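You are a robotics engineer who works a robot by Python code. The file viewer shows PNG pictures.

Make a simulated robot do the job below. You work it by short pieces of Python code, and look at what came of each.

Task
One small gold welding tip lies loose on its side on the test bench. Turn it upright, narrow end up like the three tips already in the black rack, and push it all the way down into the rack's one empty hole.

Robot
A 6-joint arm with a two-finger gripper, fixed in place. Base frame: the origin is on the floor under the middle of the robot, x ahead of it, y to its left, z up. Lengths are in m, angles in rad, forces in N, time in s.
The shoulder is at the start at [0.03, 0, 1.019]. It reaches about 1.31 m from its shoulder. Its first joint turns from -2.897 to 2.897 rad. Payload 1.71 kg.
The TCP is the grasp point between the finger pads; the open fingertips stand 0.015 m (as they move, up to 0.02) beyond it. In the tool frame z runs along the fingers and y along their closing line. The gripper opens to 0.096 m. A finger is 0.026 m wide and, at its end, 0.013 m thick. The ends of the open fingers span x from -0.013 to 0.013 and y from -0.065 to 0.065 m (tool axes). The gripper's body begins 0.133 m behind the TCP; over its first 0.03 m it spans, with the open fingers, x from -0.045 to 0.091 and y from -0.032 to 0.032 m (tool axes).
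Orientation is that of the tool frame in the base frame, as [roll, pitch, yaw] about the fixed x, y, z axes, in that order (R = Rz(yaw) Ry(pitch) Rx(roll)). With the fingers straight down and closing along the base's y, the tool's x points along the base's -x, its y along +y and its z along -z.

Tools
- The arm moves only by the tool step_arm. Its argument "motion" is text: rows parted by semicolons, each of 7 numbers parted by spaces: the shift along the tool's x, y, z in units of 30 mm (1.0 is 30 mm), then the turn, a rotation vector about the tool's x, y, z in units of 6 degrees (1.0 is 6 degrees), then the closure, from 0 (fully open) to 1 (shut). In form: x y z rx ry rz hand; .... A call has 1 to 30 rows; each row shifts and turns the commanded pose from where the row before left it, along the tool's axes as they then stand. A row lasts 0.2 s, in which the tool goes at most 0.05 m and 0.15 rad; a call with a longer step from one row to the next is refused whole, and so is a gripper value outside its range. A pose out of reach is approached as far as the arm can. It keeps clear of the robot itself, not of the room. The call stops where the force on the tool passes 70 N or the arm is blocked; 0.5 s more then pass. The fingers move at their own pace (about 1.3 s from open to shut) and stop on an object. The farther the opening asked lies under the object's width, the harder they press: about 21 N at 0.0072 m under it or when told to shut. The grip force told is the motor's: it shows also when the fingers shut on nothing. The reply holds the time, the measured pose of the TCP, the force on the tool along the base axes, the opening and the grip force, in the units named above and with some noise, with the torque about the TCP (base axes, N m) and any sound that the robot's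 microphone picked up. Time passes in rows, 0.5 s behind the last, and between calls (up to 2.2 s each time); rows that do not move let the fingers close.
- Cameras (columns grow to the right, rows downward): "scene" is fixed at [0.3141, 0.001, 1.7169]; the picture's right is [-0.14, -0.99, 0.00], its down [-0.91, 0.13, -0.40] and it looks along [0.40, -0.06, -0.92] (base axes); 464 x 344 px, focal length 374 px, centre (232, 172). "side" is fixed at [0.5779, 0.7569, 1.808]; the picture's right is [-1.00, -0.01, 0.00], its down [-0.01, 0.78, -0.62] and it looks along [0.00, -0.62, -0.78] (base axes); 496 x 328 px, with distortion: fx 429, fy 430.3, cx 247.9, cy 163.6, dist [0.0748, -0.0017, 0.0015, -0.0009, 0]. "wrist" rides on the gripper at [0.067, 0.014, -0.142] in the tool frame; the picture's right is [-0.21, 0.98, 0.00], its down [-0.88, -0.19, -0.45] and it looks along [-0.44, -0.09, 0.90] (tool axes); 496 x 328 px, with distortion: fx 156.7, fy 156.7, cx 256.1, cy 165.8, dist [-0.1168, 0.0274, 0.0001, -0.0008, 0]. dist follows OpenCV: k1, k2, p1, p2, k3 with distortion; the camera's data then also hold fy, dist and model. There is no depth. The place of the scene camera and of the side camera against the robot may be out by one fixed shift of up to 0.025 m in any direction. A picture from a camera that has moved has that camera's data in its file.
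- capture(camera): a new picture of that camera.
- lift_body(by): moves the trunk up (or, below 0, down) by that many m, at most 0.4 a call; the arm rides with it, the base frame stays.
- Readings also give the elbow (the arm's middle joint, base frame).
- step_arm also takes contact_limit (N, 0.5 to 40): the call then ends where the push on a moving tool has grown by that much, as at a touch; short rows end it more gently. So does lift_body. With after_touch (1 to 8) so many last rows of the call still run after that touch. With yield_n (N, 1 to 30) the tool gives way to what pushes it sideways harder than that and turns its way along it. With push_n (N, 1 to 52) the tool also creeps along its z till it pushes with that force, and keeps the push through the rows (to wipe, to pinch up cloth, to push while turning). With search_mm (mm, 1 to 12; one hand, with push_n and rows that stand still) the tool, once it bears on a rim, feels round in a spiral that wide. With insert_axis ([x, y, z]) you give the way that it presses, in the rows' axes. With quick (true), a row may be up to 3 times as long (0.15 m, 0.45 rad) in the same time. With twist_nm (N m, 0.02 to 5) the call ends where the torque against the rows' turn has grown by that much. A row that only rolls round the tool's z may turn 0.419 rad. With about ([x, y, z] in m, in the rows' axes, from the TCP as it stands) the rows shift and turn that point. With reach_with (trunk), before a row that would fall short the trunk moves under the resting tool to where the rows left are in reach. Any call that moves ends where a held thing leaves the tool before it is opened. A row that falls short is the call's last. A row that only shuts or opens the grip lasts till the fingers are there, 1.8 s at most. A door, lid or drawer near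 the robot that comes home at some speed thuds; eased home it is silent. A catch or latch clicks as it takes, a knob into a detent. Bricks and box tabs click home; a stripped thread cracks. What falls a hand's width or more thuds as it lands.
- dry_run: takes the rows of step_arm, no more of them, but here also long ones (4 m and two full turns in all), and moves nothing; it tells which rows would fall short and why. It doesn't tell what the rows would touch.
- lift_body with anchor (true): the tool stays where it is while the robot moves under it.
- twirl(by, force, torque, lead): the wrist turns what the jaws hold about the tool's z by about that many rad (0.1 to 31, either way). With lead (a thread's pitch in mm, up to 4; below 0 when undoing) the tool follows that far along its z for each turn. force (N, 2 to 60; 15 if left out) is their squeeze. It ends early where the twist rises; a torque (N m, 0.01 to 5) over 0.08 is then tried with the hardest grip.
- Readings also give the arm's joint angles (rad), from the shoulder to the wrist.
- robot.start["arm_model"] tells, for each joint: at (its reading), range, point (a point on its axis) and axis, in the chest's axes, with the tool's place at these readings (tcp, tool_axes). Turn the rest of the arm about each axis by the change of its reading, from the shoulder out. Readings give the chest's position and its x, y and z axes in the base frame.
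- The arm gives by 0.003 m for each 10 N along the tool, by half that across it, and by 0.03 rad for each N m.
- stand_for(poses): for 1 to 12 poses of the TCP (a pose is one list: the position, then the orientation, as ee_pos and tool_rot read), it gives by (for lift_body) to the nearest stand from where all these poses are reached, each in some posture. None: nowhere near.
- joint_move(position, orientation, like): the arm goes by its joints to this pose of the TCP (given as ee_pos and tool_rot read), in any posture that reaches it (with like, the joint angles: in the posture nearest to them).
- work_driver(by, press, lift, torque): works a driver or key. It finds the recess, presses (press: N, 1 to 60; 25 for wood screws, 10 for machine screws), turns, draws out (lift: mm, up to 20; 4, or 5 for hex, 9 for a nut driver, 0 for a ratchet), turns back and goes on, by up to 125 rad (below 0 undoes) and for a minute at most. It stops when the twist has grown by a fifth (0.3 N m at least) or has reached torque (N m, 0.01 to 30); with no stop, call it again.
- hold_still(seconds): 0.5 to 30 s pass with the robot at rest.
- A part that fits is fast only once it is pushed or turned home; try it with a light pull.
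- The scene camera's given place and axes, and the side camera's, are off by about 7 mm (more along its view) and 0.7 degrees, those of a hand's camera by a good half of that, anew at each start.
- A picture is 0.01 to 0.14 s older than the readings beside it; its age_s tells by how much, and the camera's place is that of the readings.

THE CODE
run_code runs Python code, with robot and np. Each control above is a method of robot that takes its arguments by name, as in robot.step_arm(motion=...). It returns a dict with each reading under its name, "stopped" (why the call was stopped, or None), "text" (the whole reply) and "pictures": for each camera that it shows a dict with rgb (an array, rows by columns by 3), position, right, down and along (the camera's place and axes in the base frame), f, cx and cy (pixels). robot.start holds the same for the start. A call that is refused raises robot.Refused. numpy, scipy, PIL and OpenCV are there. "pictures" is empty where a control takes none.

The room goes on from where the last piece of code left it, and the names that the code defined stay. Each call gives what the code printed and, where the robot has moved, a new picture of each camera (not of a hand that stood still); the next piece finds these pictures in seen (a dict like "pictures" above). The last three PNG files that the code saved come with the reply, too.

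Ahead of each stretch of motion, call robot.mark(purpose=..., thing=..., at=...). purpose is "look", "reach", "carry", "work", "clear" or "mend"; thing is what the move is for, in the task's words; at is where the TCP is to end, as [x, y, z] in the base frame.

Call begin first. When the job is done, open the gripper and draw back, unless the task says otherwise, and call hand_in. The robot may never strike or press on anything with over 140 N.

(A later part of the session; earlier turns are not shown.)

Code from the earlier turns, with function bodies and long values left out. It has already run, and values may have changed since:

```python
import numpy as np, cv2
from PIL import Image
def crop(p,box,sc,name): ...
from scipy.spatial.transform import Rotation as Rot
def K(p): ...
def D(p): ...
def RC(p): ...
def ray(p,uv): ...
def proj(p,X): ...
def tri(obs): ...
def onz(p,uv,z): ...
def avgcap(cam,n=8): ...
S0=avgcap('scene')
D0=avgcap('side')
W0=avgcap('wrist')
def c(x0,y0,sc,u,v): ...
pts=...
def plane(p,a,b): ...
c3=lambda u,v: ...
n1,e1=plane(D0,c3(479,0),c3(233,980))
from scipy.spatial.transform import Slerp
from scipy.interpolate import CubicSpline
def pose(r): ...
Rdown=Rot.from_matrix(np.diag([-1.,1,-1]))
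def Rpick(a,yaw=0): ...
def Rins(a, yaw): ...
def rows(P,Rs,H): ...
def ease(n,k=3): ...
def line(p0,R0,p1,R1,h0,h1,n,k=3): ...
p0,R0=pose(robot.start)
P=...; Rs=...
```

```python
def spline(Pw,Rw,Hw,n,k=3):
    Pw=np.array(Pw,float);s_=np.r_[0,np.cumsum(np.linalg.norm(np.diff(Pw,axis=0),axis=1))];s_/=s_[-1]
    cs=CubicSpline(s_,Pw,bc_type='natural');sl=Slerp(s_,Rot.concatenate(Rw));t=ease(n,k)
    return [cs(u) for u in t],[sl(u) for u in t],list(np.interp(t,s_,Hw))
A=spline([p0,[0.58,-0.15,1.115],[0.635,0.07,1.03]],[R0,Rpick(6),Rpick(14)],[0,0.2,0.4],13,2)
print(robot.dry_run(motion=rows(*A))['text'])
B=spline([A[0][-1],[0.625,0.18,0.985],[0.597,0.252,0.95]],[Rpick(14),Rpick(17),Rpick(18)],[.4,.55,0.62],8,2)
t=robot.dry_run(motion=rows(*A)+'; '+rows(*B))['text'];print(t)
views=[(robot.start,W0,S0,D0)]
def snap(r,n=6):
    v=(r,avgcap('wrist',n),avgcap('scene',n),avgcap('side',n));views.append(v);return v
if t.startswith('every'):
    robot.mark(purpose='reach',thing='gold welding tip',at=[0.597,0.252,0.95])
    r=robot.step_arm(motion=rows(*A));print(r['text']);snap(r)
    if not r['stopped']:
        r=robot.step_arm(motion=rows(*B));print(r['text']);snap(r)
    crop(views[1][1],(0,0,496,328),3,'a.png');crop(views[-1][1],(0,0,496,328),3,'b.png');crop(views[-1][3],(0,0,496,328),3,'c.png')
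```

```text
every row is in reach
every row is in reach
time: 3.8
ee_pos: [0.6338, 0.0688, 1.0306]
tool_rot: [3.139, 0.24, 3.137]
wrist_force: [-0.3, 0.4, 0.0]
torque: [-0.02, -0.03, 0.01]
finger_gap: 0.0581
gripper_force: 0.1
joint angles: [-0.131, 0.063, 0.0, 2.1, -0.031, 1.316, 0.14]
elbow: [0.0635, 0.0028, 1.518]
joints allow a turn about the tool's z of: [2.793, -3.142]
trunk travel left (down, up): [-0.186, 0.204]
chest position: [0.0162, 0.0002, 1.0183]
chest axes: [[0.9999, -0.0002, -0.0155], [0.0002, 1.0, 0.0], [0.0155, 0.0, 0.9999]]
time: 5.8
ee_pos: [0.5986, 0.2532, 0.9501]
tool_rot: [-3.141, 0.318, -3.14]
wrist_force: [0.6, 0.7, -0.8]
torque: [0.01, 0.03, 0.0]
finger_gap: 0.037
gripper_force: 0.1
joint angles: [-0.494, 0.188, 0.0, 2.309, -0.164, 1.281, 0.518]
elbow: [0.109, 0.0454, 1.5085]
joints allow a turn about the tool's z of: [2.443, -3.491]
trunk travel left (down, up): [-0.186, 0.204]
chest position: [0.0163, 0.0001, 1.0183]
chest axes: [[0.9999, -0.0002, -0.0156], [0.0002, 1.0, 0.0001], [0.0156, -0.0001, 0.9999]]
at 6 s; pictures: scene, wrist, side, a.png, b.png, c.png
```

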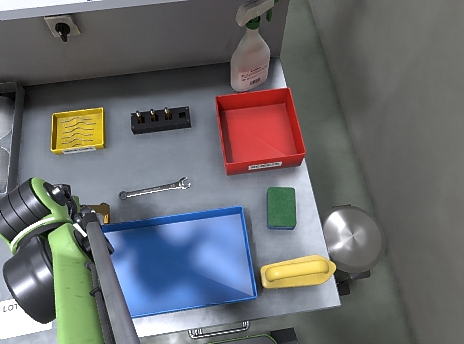

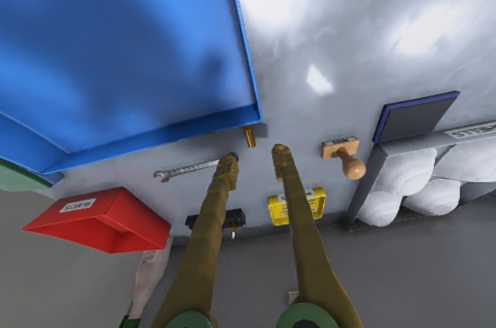

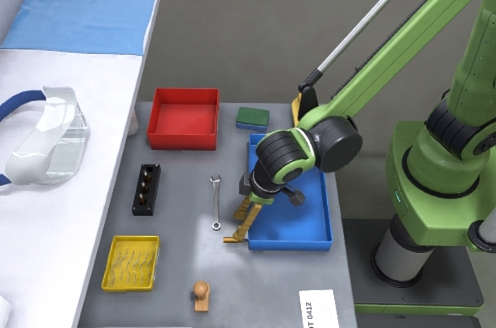

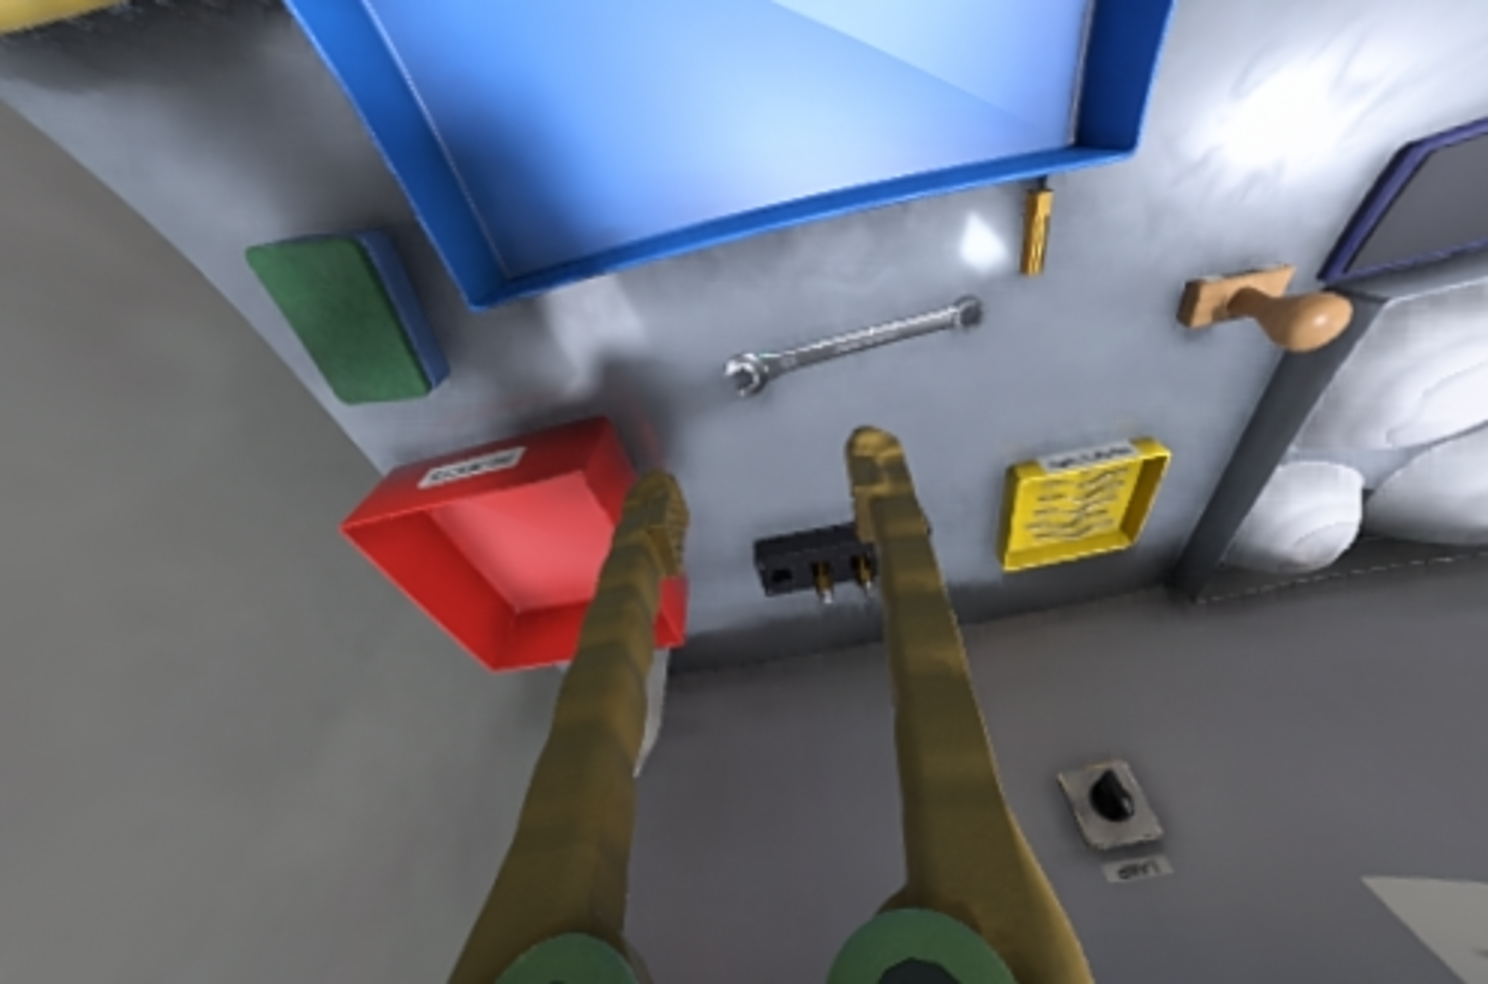

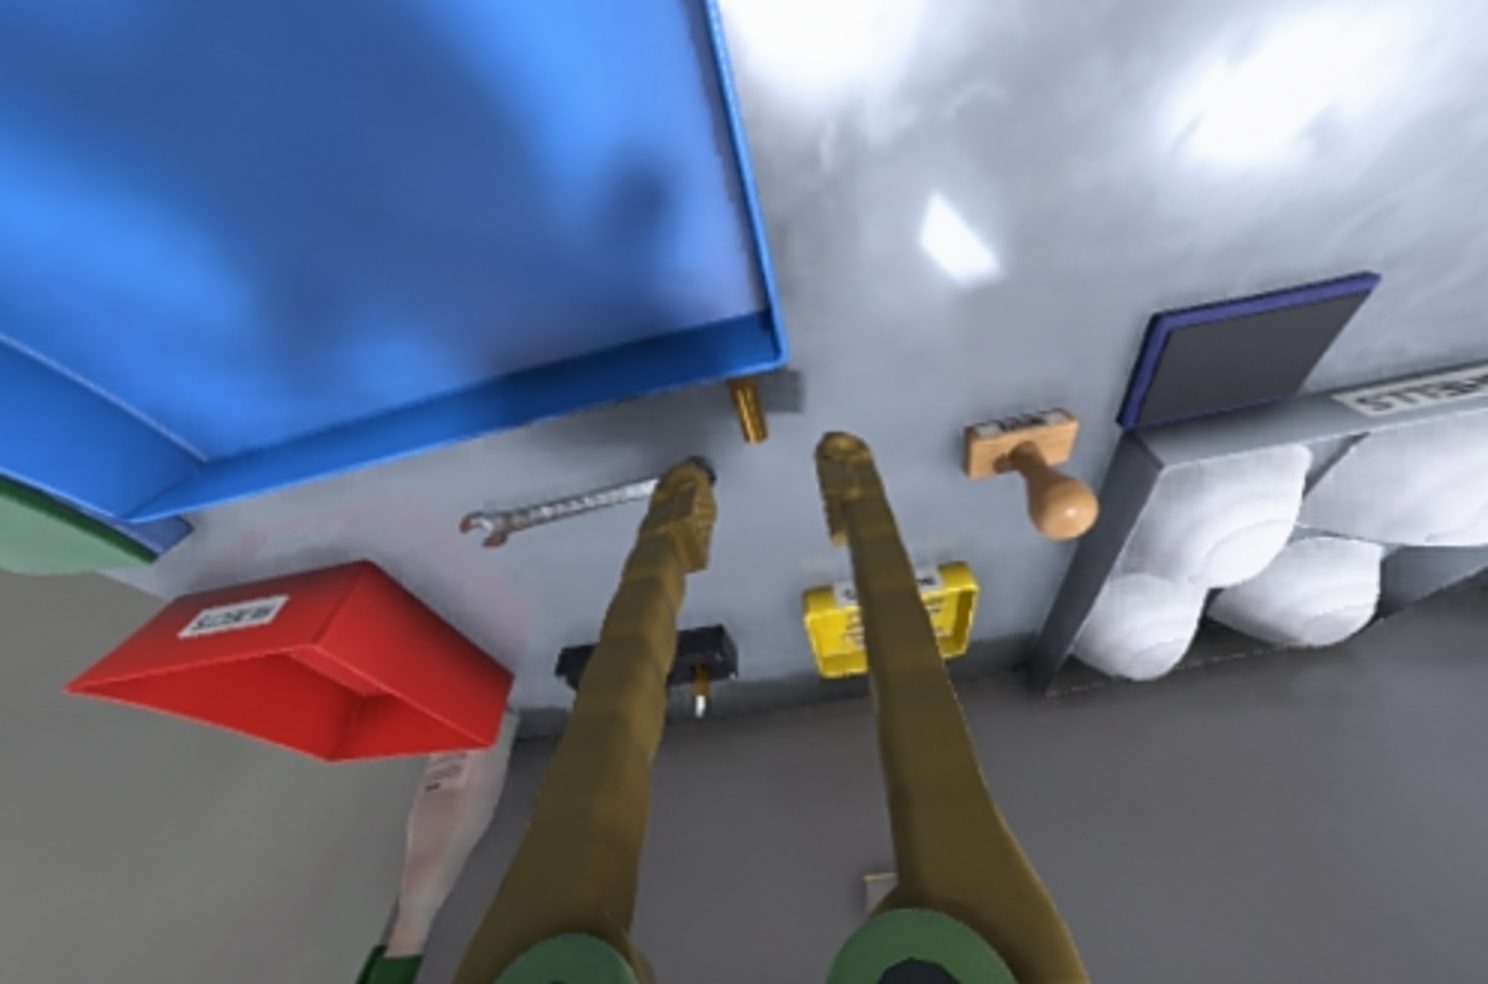

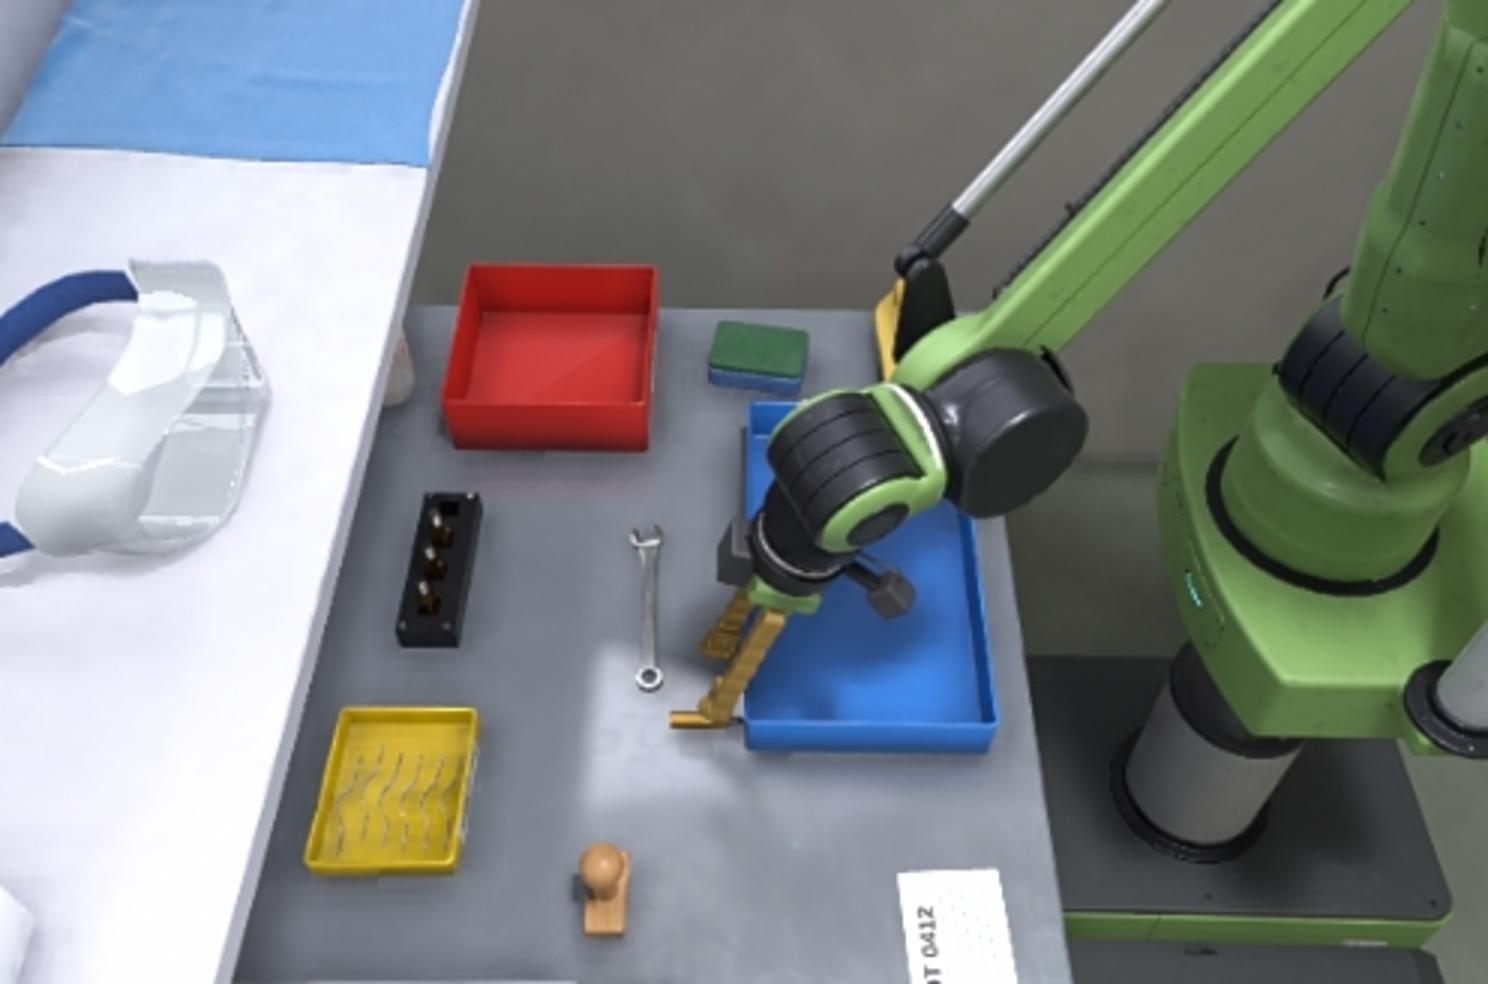

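```python
W1=views[1][1];W2=views[2][1]
IM={'S':S0,'D':D0,'W0':W0,'W1':W1,'W2':W2}
L3={ # 3x coordinates
'ring':{'S':(369,586),'D':(649,678),'W0':(1250,429),'W1':(967,313)},
'blue++':{'S':(272,681),'D':(744,723),'W0':(1393,345),'W1':(1135,157),'W2':(785,364)},
'blue+-':{'S':(726,620),'D':(749,403),'W0':(1034,413),'W1':(473,309),'W2':(125,521)},
'red-+':{'S':(676,494),'D':(653,402),'W0':(1063,515),'W2':(318,648)},
'red--':{'S':(916,459),'D':(657,266),'W0':(868,547),'W1':(342,528),'W2':(66,690)},
'red+-':{'S':(868,264),'D':(470,264),'W0':(893,682),'W1':(494,672),'W2':(328,762)},
'red++':{'S':(647,289),'D':(444,401),'W0':(1051,655),'W1':(685,643),'W2':(495,747)},
'stamp':{'S':(102,570),'D':(602,865),'W1':(1312,321),'W2':(1063,507)},
'hole':{'S':(546,345),'D':(449,507),'W0':(1104,603),'W1':(782,575)},
'tipbase':{'S':(320,614),'D':(669,719),'W0':(1293,406),'W1':(1031,273),'W2':(756,440)},
'y++':{'S':(155,340),'D':(305,864),'W0':(1347,589),'W1':(1137,546),'W2':(966,654)},
'y+-':{'S':(311,322),'D':(341,707),'W0':(1248,607),'W1':(1005,570),'W2':(822,677)},
'blue--':{'S':(770,893),'D':(958,404),'W0':(1031,173)},
'bench':{'S':(1021,914),'D':(975,312),'W0':(789,173)},
}
L={k:{a:np.array(c3(*b)) for a,b in v.items()} for k,v in L3.items()}
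def patch(p,uv,h=10,sc=10,gam=1.0,marks=()):
    M=np.array([[sc,0,-(uv[0]-h)*sc-0.5],[0,sc,-(uv[1]-h)*sc-0.5]])
    im=cv2.warpAffine(np.asarray(p['rgb'],np.float32),M,(2*h*sc,2*h*sc),flags=cv2.INTER_CUBIC).clip(0,255)
    im=np.ascontiguousarray((255*(im/255)**gam).astype(np.uint8))
    for m in marks:
        q=M@np.r_[m,1];cv2.circle(im,(int(round(q[0])),int(round(q[1]))),2,(255,0,255),-1)
    return im
def sheet(keys,name):
    rows_=[]
    for k in keys:
        rows_.append(np.hstack([patch(IM[a],L[k][a],marks=[L[k][a]]) if a in L[k] else np.zeros((200,200,3),np.uint8) for a in IM]))
    Image.fromarray(np.vstack(rows_)).save(name)
ks=list(L);sheet(ks[:5],'a.png');sheet(ks[5:10],'b.png');sheet(ks[10:],'c.png')
```

```text
at 6 s; pictures: a.png, b.png, c.png
```

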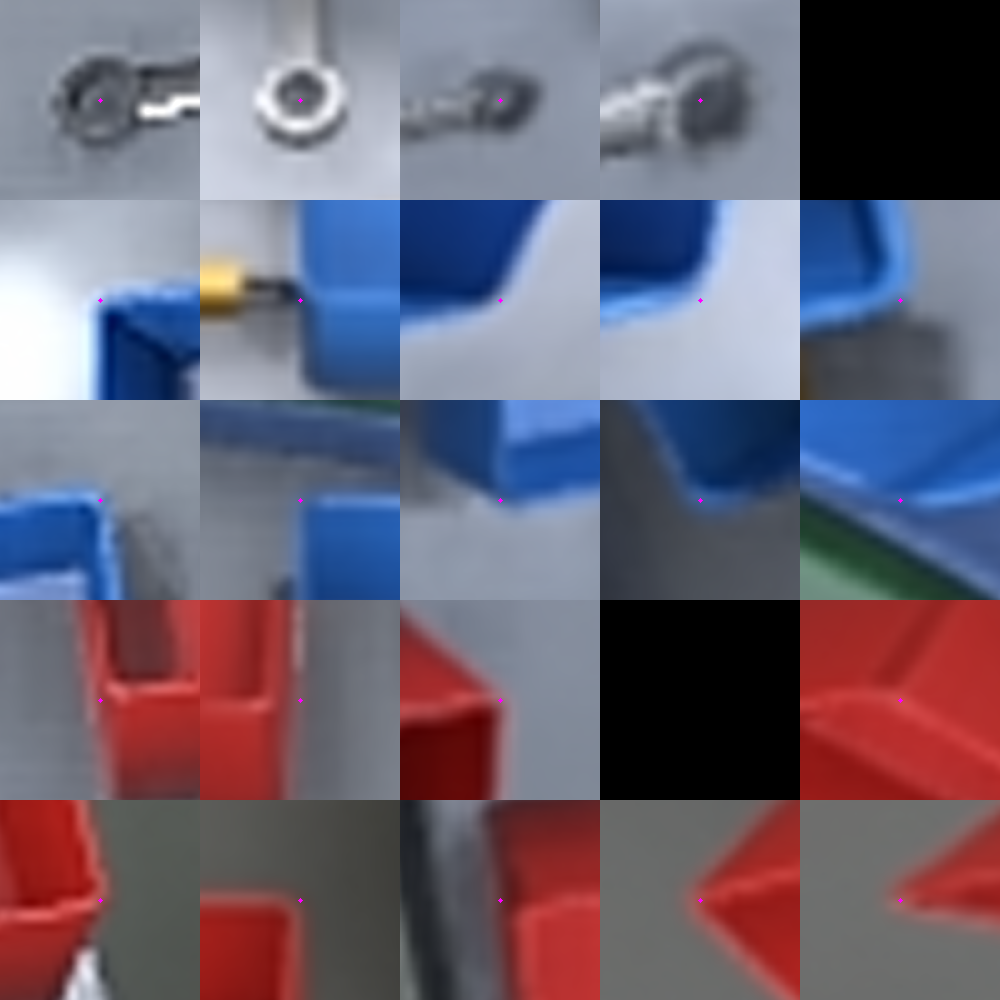

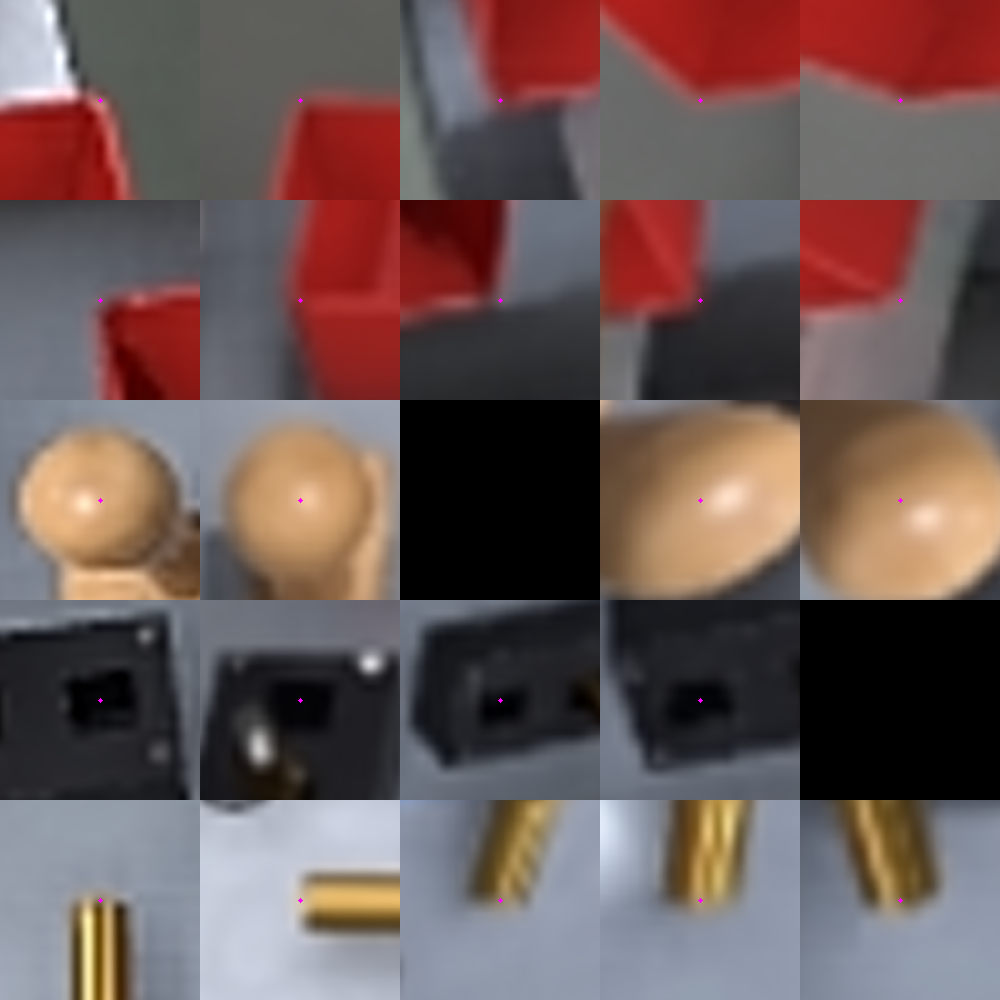

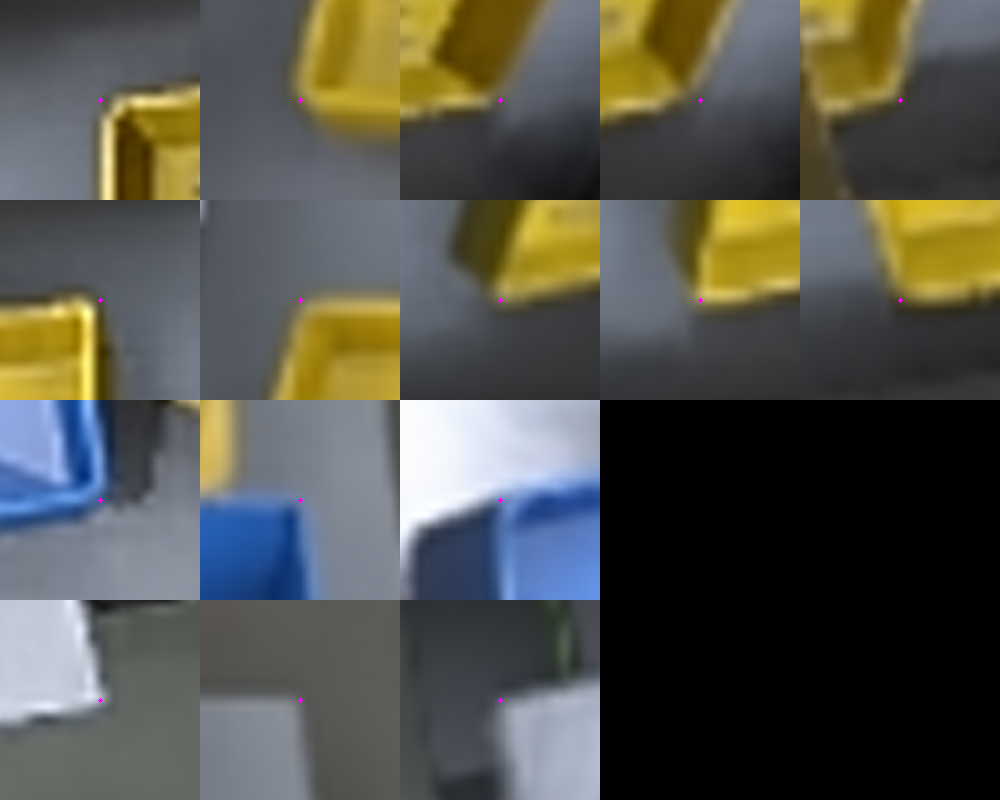

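```python
from scipy.optimize import least_squares
adj={('ring','S'):(-.2,0),('ring','D'):(0,0),('ring','W1'):(.3,-.5),('blue+-','W1'):(0,1.2),('blue+-','W2'):(1,1),('blue+-','D'):(0,-.6),('blue+-','S'):(.4,-.7),('blue+-','W0'):(0,.5),('blue++','W2'):(1.3,.7),('blue++','W1'):(1,.3),
('red--','W0'):(1,1),('red-+','S'):(0,-.4),('red-+','D'):(-1.5,.7),('red-+','W2'):(0,-.7),('hole','S'):(.2,0),('hole','D'):(.1,.3),('hole','W0'):(.1,.5),('hole','W1'):(0,.3),('tipbase','D'):(.3,.2),('tipbase','S'):(0,.3),('tipbase','W0'):(-.2,-.2),('tipbase','W2'):(.3,-.6),('tipbase','W1'):(0,-.4),('y++','W1'):(-1,0),('stamp','W1'):(-1,.2),('stamp','S'):(-.2,0)}
for (k,a),d in adj.items(): L[k][a]=L[k][a]+d
def corr(p,x):
    q=dict(p);R=Rot.from_matrix(RC(p)).as_matrix();q['position']=p['position']+R@x[:3];R=R@Rot.from_rotvec(x[3:]).as_matrix()
    q['right'],q['down'],q['along']=R.T;return q
gi={'S':0,'D':1,'W':2}
def BA(extra=None):
    ks=list(L);X0=np.array([tri([(IM[a],uv) for a,uv in L[k].items()])[0] for k in ks])
    sig=np.r_[[.015]*3,[.012]*3,[.015]*3,[.012]*3,[.003]*3,[.006]*3]
    def res(x):
        C={a:corr(p,x[6*gi[a[0]]:6*gi[a[0]]+6]) for a,p in IM.items()};X=x[18:].reshape(-1,3);o=[x[:18]/sig]
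        for a in C:
            idx=[i for i,k in enumerate(ks) if a in L[k]]
            if idx:o.append(((proj(C[a],X[idx])-np.array([L[ks[i]][a] for i in idx]))/0.5).ravel())
        if extra:o.append(extra(x,dict(zip(ks,X))))
        return np.concatenate(o)
    r=least_squares(res,np.r_[np.zeros(18),X0.ravel()],loss='soft_l1',x_scale=0.01)
    cov=np.linalg.inv(r.jac.T@r.jac);sd=np.sqrt(np.diag(cov))
    print('rms',np.sqrt(np.mean(r.fun**2)));print(r.x[:18].reshape(3,6))
    for i,k in enumerate(ks):print(k,r.x[18+3*i:21+3*i],sd[18+3*i:21+3*i])
    return r.x[:18].reshape(3,6),dict(zip(ks,r.x[18:].reshape(-1,3)))
cx_,XL=BA()
Image.fromarray(patch(views[2][3],(250,215),35,14)).save('a.png')
crop(views[1][3],(150,50,330,200),6,'b.png')
Image.fromarray(patch(W2,(254,160),45,11,0.8)).save('c.png')
```

```text
rms 0.7416583368002391
[[ 0.0104 -0.0079  0.0104 -0.014   0.0038  0.0029]
 [ 0.008  -0.0019  0.0003  0.0007 -0.0038 -0.0078]
 [ 0.0008  0.0008  0.0005  0.0044 -0.0072  0.0012]]
ring [0.657  0.2038 0.8594] [0.0035 0.0033 0.0033]
blue++ [0.5767 0.2675 0.9047] [0.0033 0.0031 0.003 ]
blue+- [ 0.5764 -0.0715  0.9048] [0.0034 0.0032 0.0031]
red-+ [ 0.6754 -0.0476  0.9243] [0.0035 0.0034 0.0032]
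red-- [ 0.6749 -0.2356  0.9253] [0.0035 0.0036 0.0034]
red+- [ 0.8593 -0.2341  0.9266] [0.0038 0.0035 0.0037]
red++ [ 0.86   -0.0479  0.9252] [0.0035 0.0033 0.0034]
stamp [0.6763 0.3889 0.9164] [0.0033 0.0032 0.003 ]
hole [0.8475 0.042  0.8804] [0.0036 0.0033 0.0035]
tipbase [0.6375 0.2429 0.8622] [0.0034 0.0032 0.0031]
y++ [0.9008 0.3737 0.8798] [0.0036 0.0033 0.0034]
y+- [0.9013 0.2439 0.8789] [0.0037 0.0033 0.0034]
blue-- [ 0.3793 -0.0714  0.9032] [0.0037 0.0034 0.0038]
bench [ 0.3401 -0.251   0.8532] [0.004  0.0034 0.0046]
at 6 s; pictures: a.png, b.png, c.png
```

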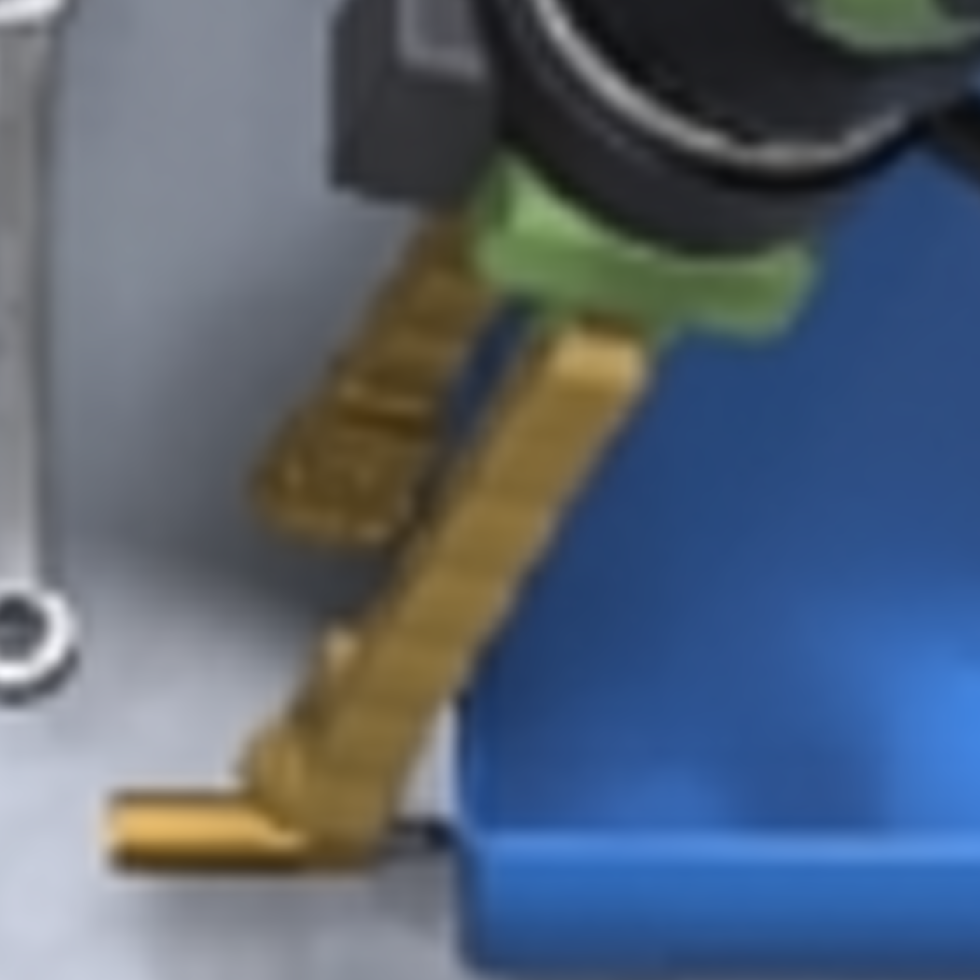

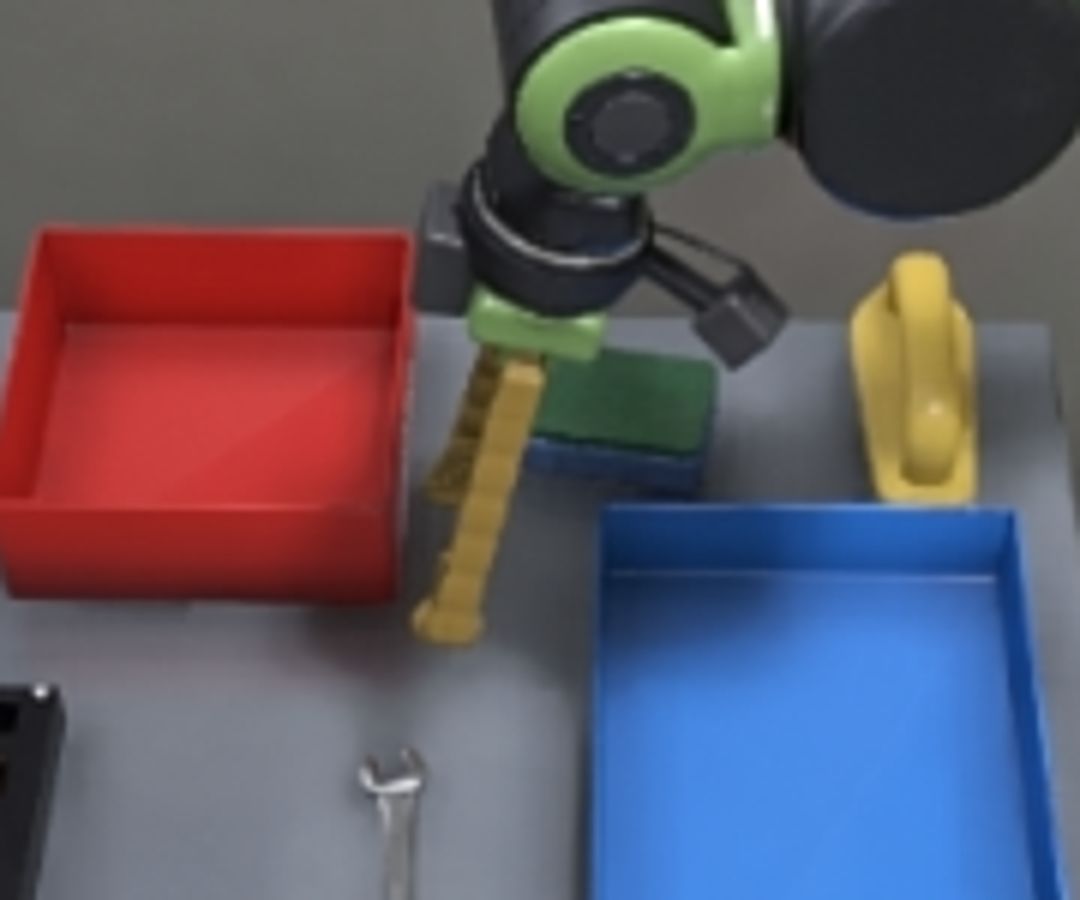

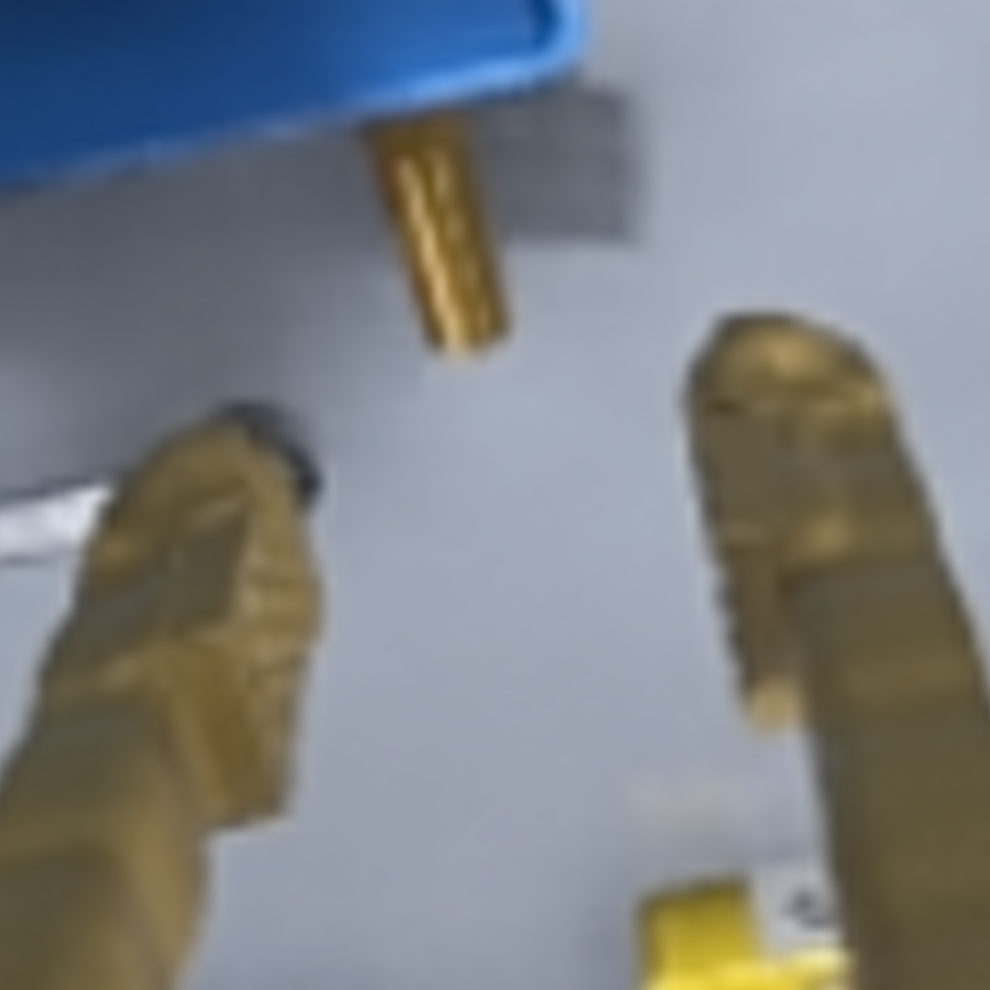

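```python
CS=lambda p:corr(p,cx_[0]);CD=lambda p:corr(p,cx_[1]);CW=lambda p:corr(p,cx_[2])
def onplane(p,uv,X,n):
    o,d=ray(p,uv);return o+d*((X-o)@n)/(d@n)
def pp(uv,h,sc,u,v): return np.array([uv[0]-h+(u+.5)/sc,uv[1]-h+(v+.5)/sc])
pc,Rc=pose(views[2][0]);Dc=CD(D0);Sc=CS(S0)
ty=Rc.apply([0,1,0])
print('far finger inner face outline (tool frame)')
for u,v in [(252,487),(275,522),(320,540),(375,540),(410,520),(290,425),(335,385),(432,410),(425,215),(490,290)]:
    X=onplane(Dc,pp((250,215),35,14,u,v),pc-0.0185*ty,ty);print((u,v),Rc.inv().apply(X-pc)*1000)
print('near finger outer')
for u,v in [(555,350),(650,375),(330,740),(410,770),(245,775),(380,860)]:
    X=onplane(Dc,pp((250,215),35,14,u,v),pc+0.033*ty,ty);print((u,v),Rc.inv().apply(X-pc)*1000)
print('tip')
for u,v in [(722,628),(818,628),(856,628),(895,630),(770,609),(770,648)]:
    print(onz(Dc,c(120,150,7,u,v),0.862))
for u,v in [(187,803),(186,897),(185,932),(166,860),(208,860)]:
    print(onz(Sc,c(80,90,7,u,v),0.862))
for u,v in [(415,130),(468,345)]: print(onz(CW(W2),pp((254,160),45,11,u,v),0.862))
for k in ('tip3top','tip1top'):
    a,b,w=pts[k];print(k,tri([(Sc,c(80,90,7,*a)),(Dc,c(120,150,7,*b)),(CW(W0),c(340,100,7,*w))]))
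def fmodel(g,ze=0.019):
    return np.array([[x,s*y,z] for s in(-1,1) for x,y,z in [(.013,g/2,ze-.008),(-.013,g/2,ze-.008),(.009,g/2,ze),(-.009,g/2,ze),(.008,g/2+.013,ze-.004),(-.008,g/2+.013,ze-.004)]]+[[0,0,0]])
F=pc+Rc.apply(fmodel(.037))
Image.fromarray(np.hstack([patch(views[2][3],(245,225),25,14,marks=proj(Dc,F)),patch(W2,(254,160),50,7,0.8,marks=proj(CW(W2),F))])).save('a.png')
Image.fromarray(np.hstack([patch(D0,(235,239),18,20),patch(W1,(345,77),18,20)])).save('b.png')
Image.fromarray(np.hstack([patch(D0,(146,190),30,12,0.55),patch(S0,(161,120),36,10,0.55)])).save('c.png')
```

```text
far finger inner face outline (tool frame)
(252, 487) [-15.2987 -18.5     -8.2847]
(275, 522) [ -8.5528 -18.5      0.8954]
(320, 540) [  0.1576 -18.5      3.8268]
(375, 540) [  8.7704 -18.5      0.7576]
(410, 520) [ 12.3026 -18.5     -7.1993]
(290, 425) [-14.9704 -18.5    -28.4367]
(335, 385) [-11.6725 -18.5    -42.2217]
(432, 410) [  5.2636 -18.5    -40.3878]
(425, 215) [-13.0207 -18.5    -92.784 ]
(490, 290) [  3.0051 -18.5    -76.4519]
near finger outer
(555, 350) [  -7.5993   33.     -139.056 ]
(650, 375) [   7.3919   33.     -137.4443]
(330, 740) [ -4.4654  33.     -21.3968]
(410, 770) [ 10.3375  33.     -16.5711]
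(245, 775) [-13.8581  33.      -6.2036]
(380, 860) [14.859  33.     13.1574]
tip
[0.6384 0.2428 0.862 ]
[0.6046 0.2423 0.862 ]
[0.5912 0.2421 0.862 ]
[0.5774 0.2426 0.862 ]
[0.6218 0.2351 0.862 ]
[0.6211 0.2503 0.862 ]
[0.6384 0.243  0.862 ]
[0.6053 0.2438 0.862 ]
[0.5932 0.2443 0.862 ]
[0.6192 0.2503 0.862 ]
[0.6171 0.2363 0.862 ]
[0.6033 0.2432 0.862 ]
[0.6397 0.2422 0.862 ]
tip3top (array([0.8483, 0.0764, 0.9189]), [np.float64(0.0011061034882919082), np.float64(0.0009788008502459233), np.float64(0.001352999514627838)])
tip1top (array([0.8481, 0.1484, 0.9191]), [np.float64(0.001087095353818518), np.float64(0.0022435531814186407), np.float64(0.0012859397005641645)])
at 6 s; pictures: a.png, b.png, c.png
```

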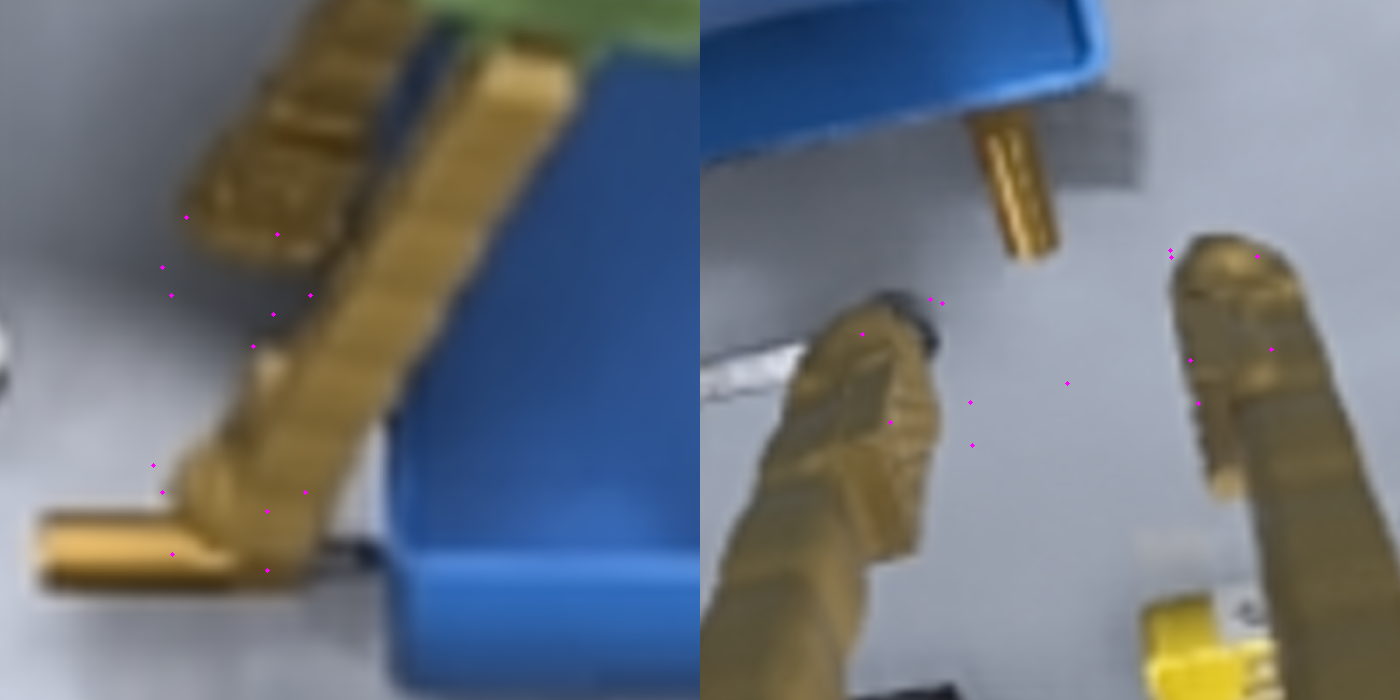

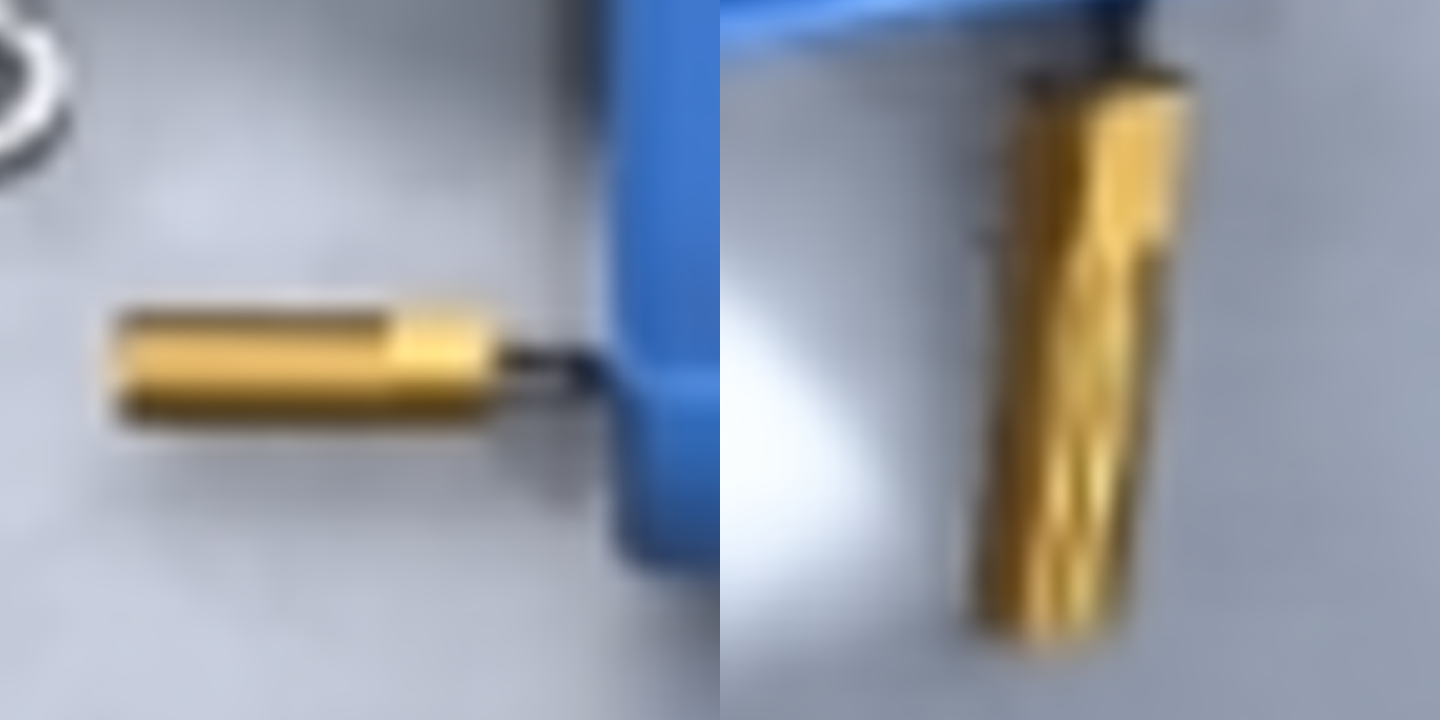

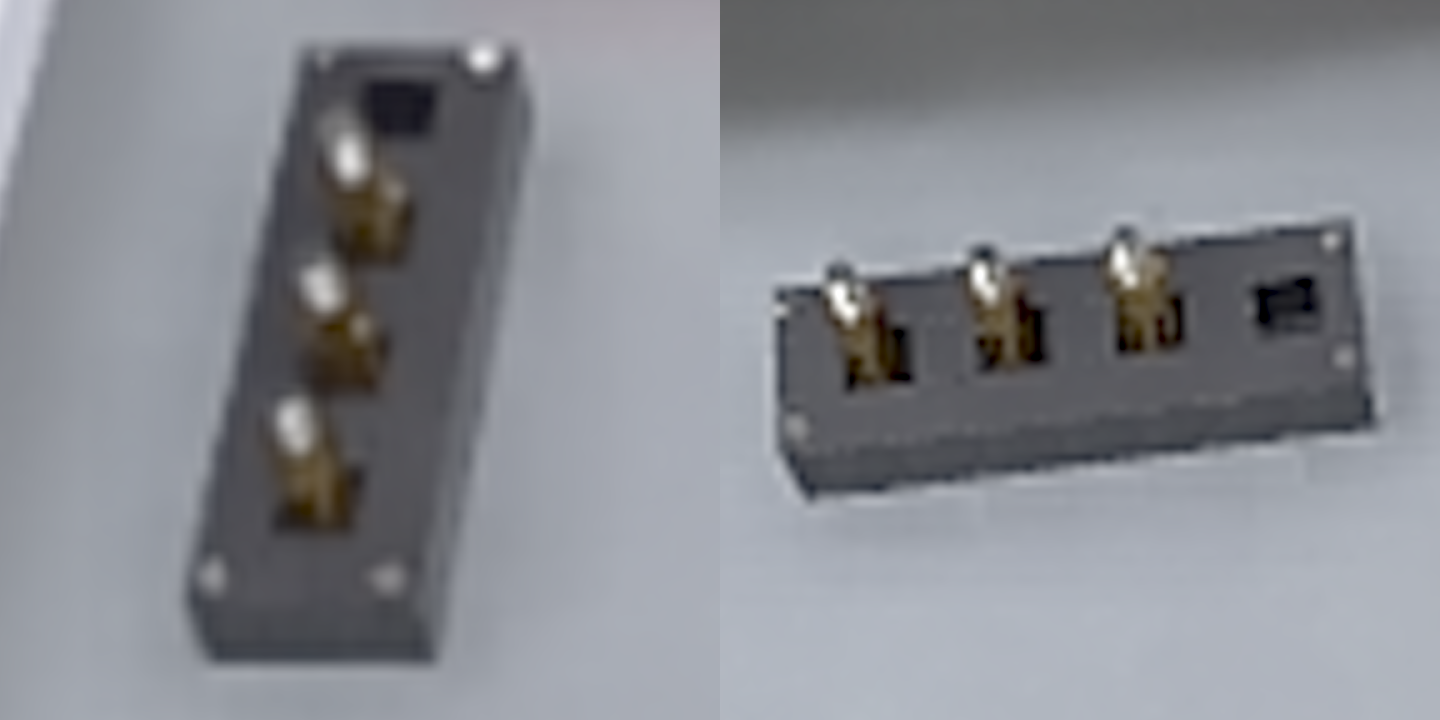

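```python
cmdP,cmdR=B[0][-1],B[1][-1]
robot.mark(purpose='reach',thing='gold welding tip',at=[0.602,0.243,0.875])
T=spline([cmdP,[0.601,0.2445,0.92],[0.602,0.243,0.886]],[cmdR,Rpick(18),Rpick(18)],[.62,.68,.70],6,2)
r=robot.step_arm(motion=rows(*T));print(r['text']);v=snap(r);cmdP,cmdR=T[0][-1],T[1][-1]
Image.fromarray(patch(v[3],(245,228),30,16)).save('a.png')
Image.fromarray(patch(v[1],(254,160),45,11,0.8)).save('b.png')
```

```text
time: 7.4
ee_pos: [0.6013, 0.2427, 0.8873]
tool_rot: [-3.141, 0.316, -3.14]
wrist_force: [-0.2, 0.4, 0.1]
torque: [-0.04, -0.04, -0.02]
finger_gap: 0.0306
gripper_force: 0.1
joint angles: [-0.473, 0.298, 0.0, 2.47, -0.157, 1.278, 0.496]
elbow: [0.1601, 0.0682, 1.4978]
joints allow a turn about the tool's z of: [2.443, -3.491]
trunk travel left (down, up): [-0.186, 0.204]
chest position: [0.0163, 0.0002, 1.0183]
chest axes: [[0.9999, -0.0001, -0.0156], [0.0001, 1.0, 0.0], [0.0156, 0.0, 0.9999]]
at 7 s; pictures: scene, wrist, side, a.png, b.png
```

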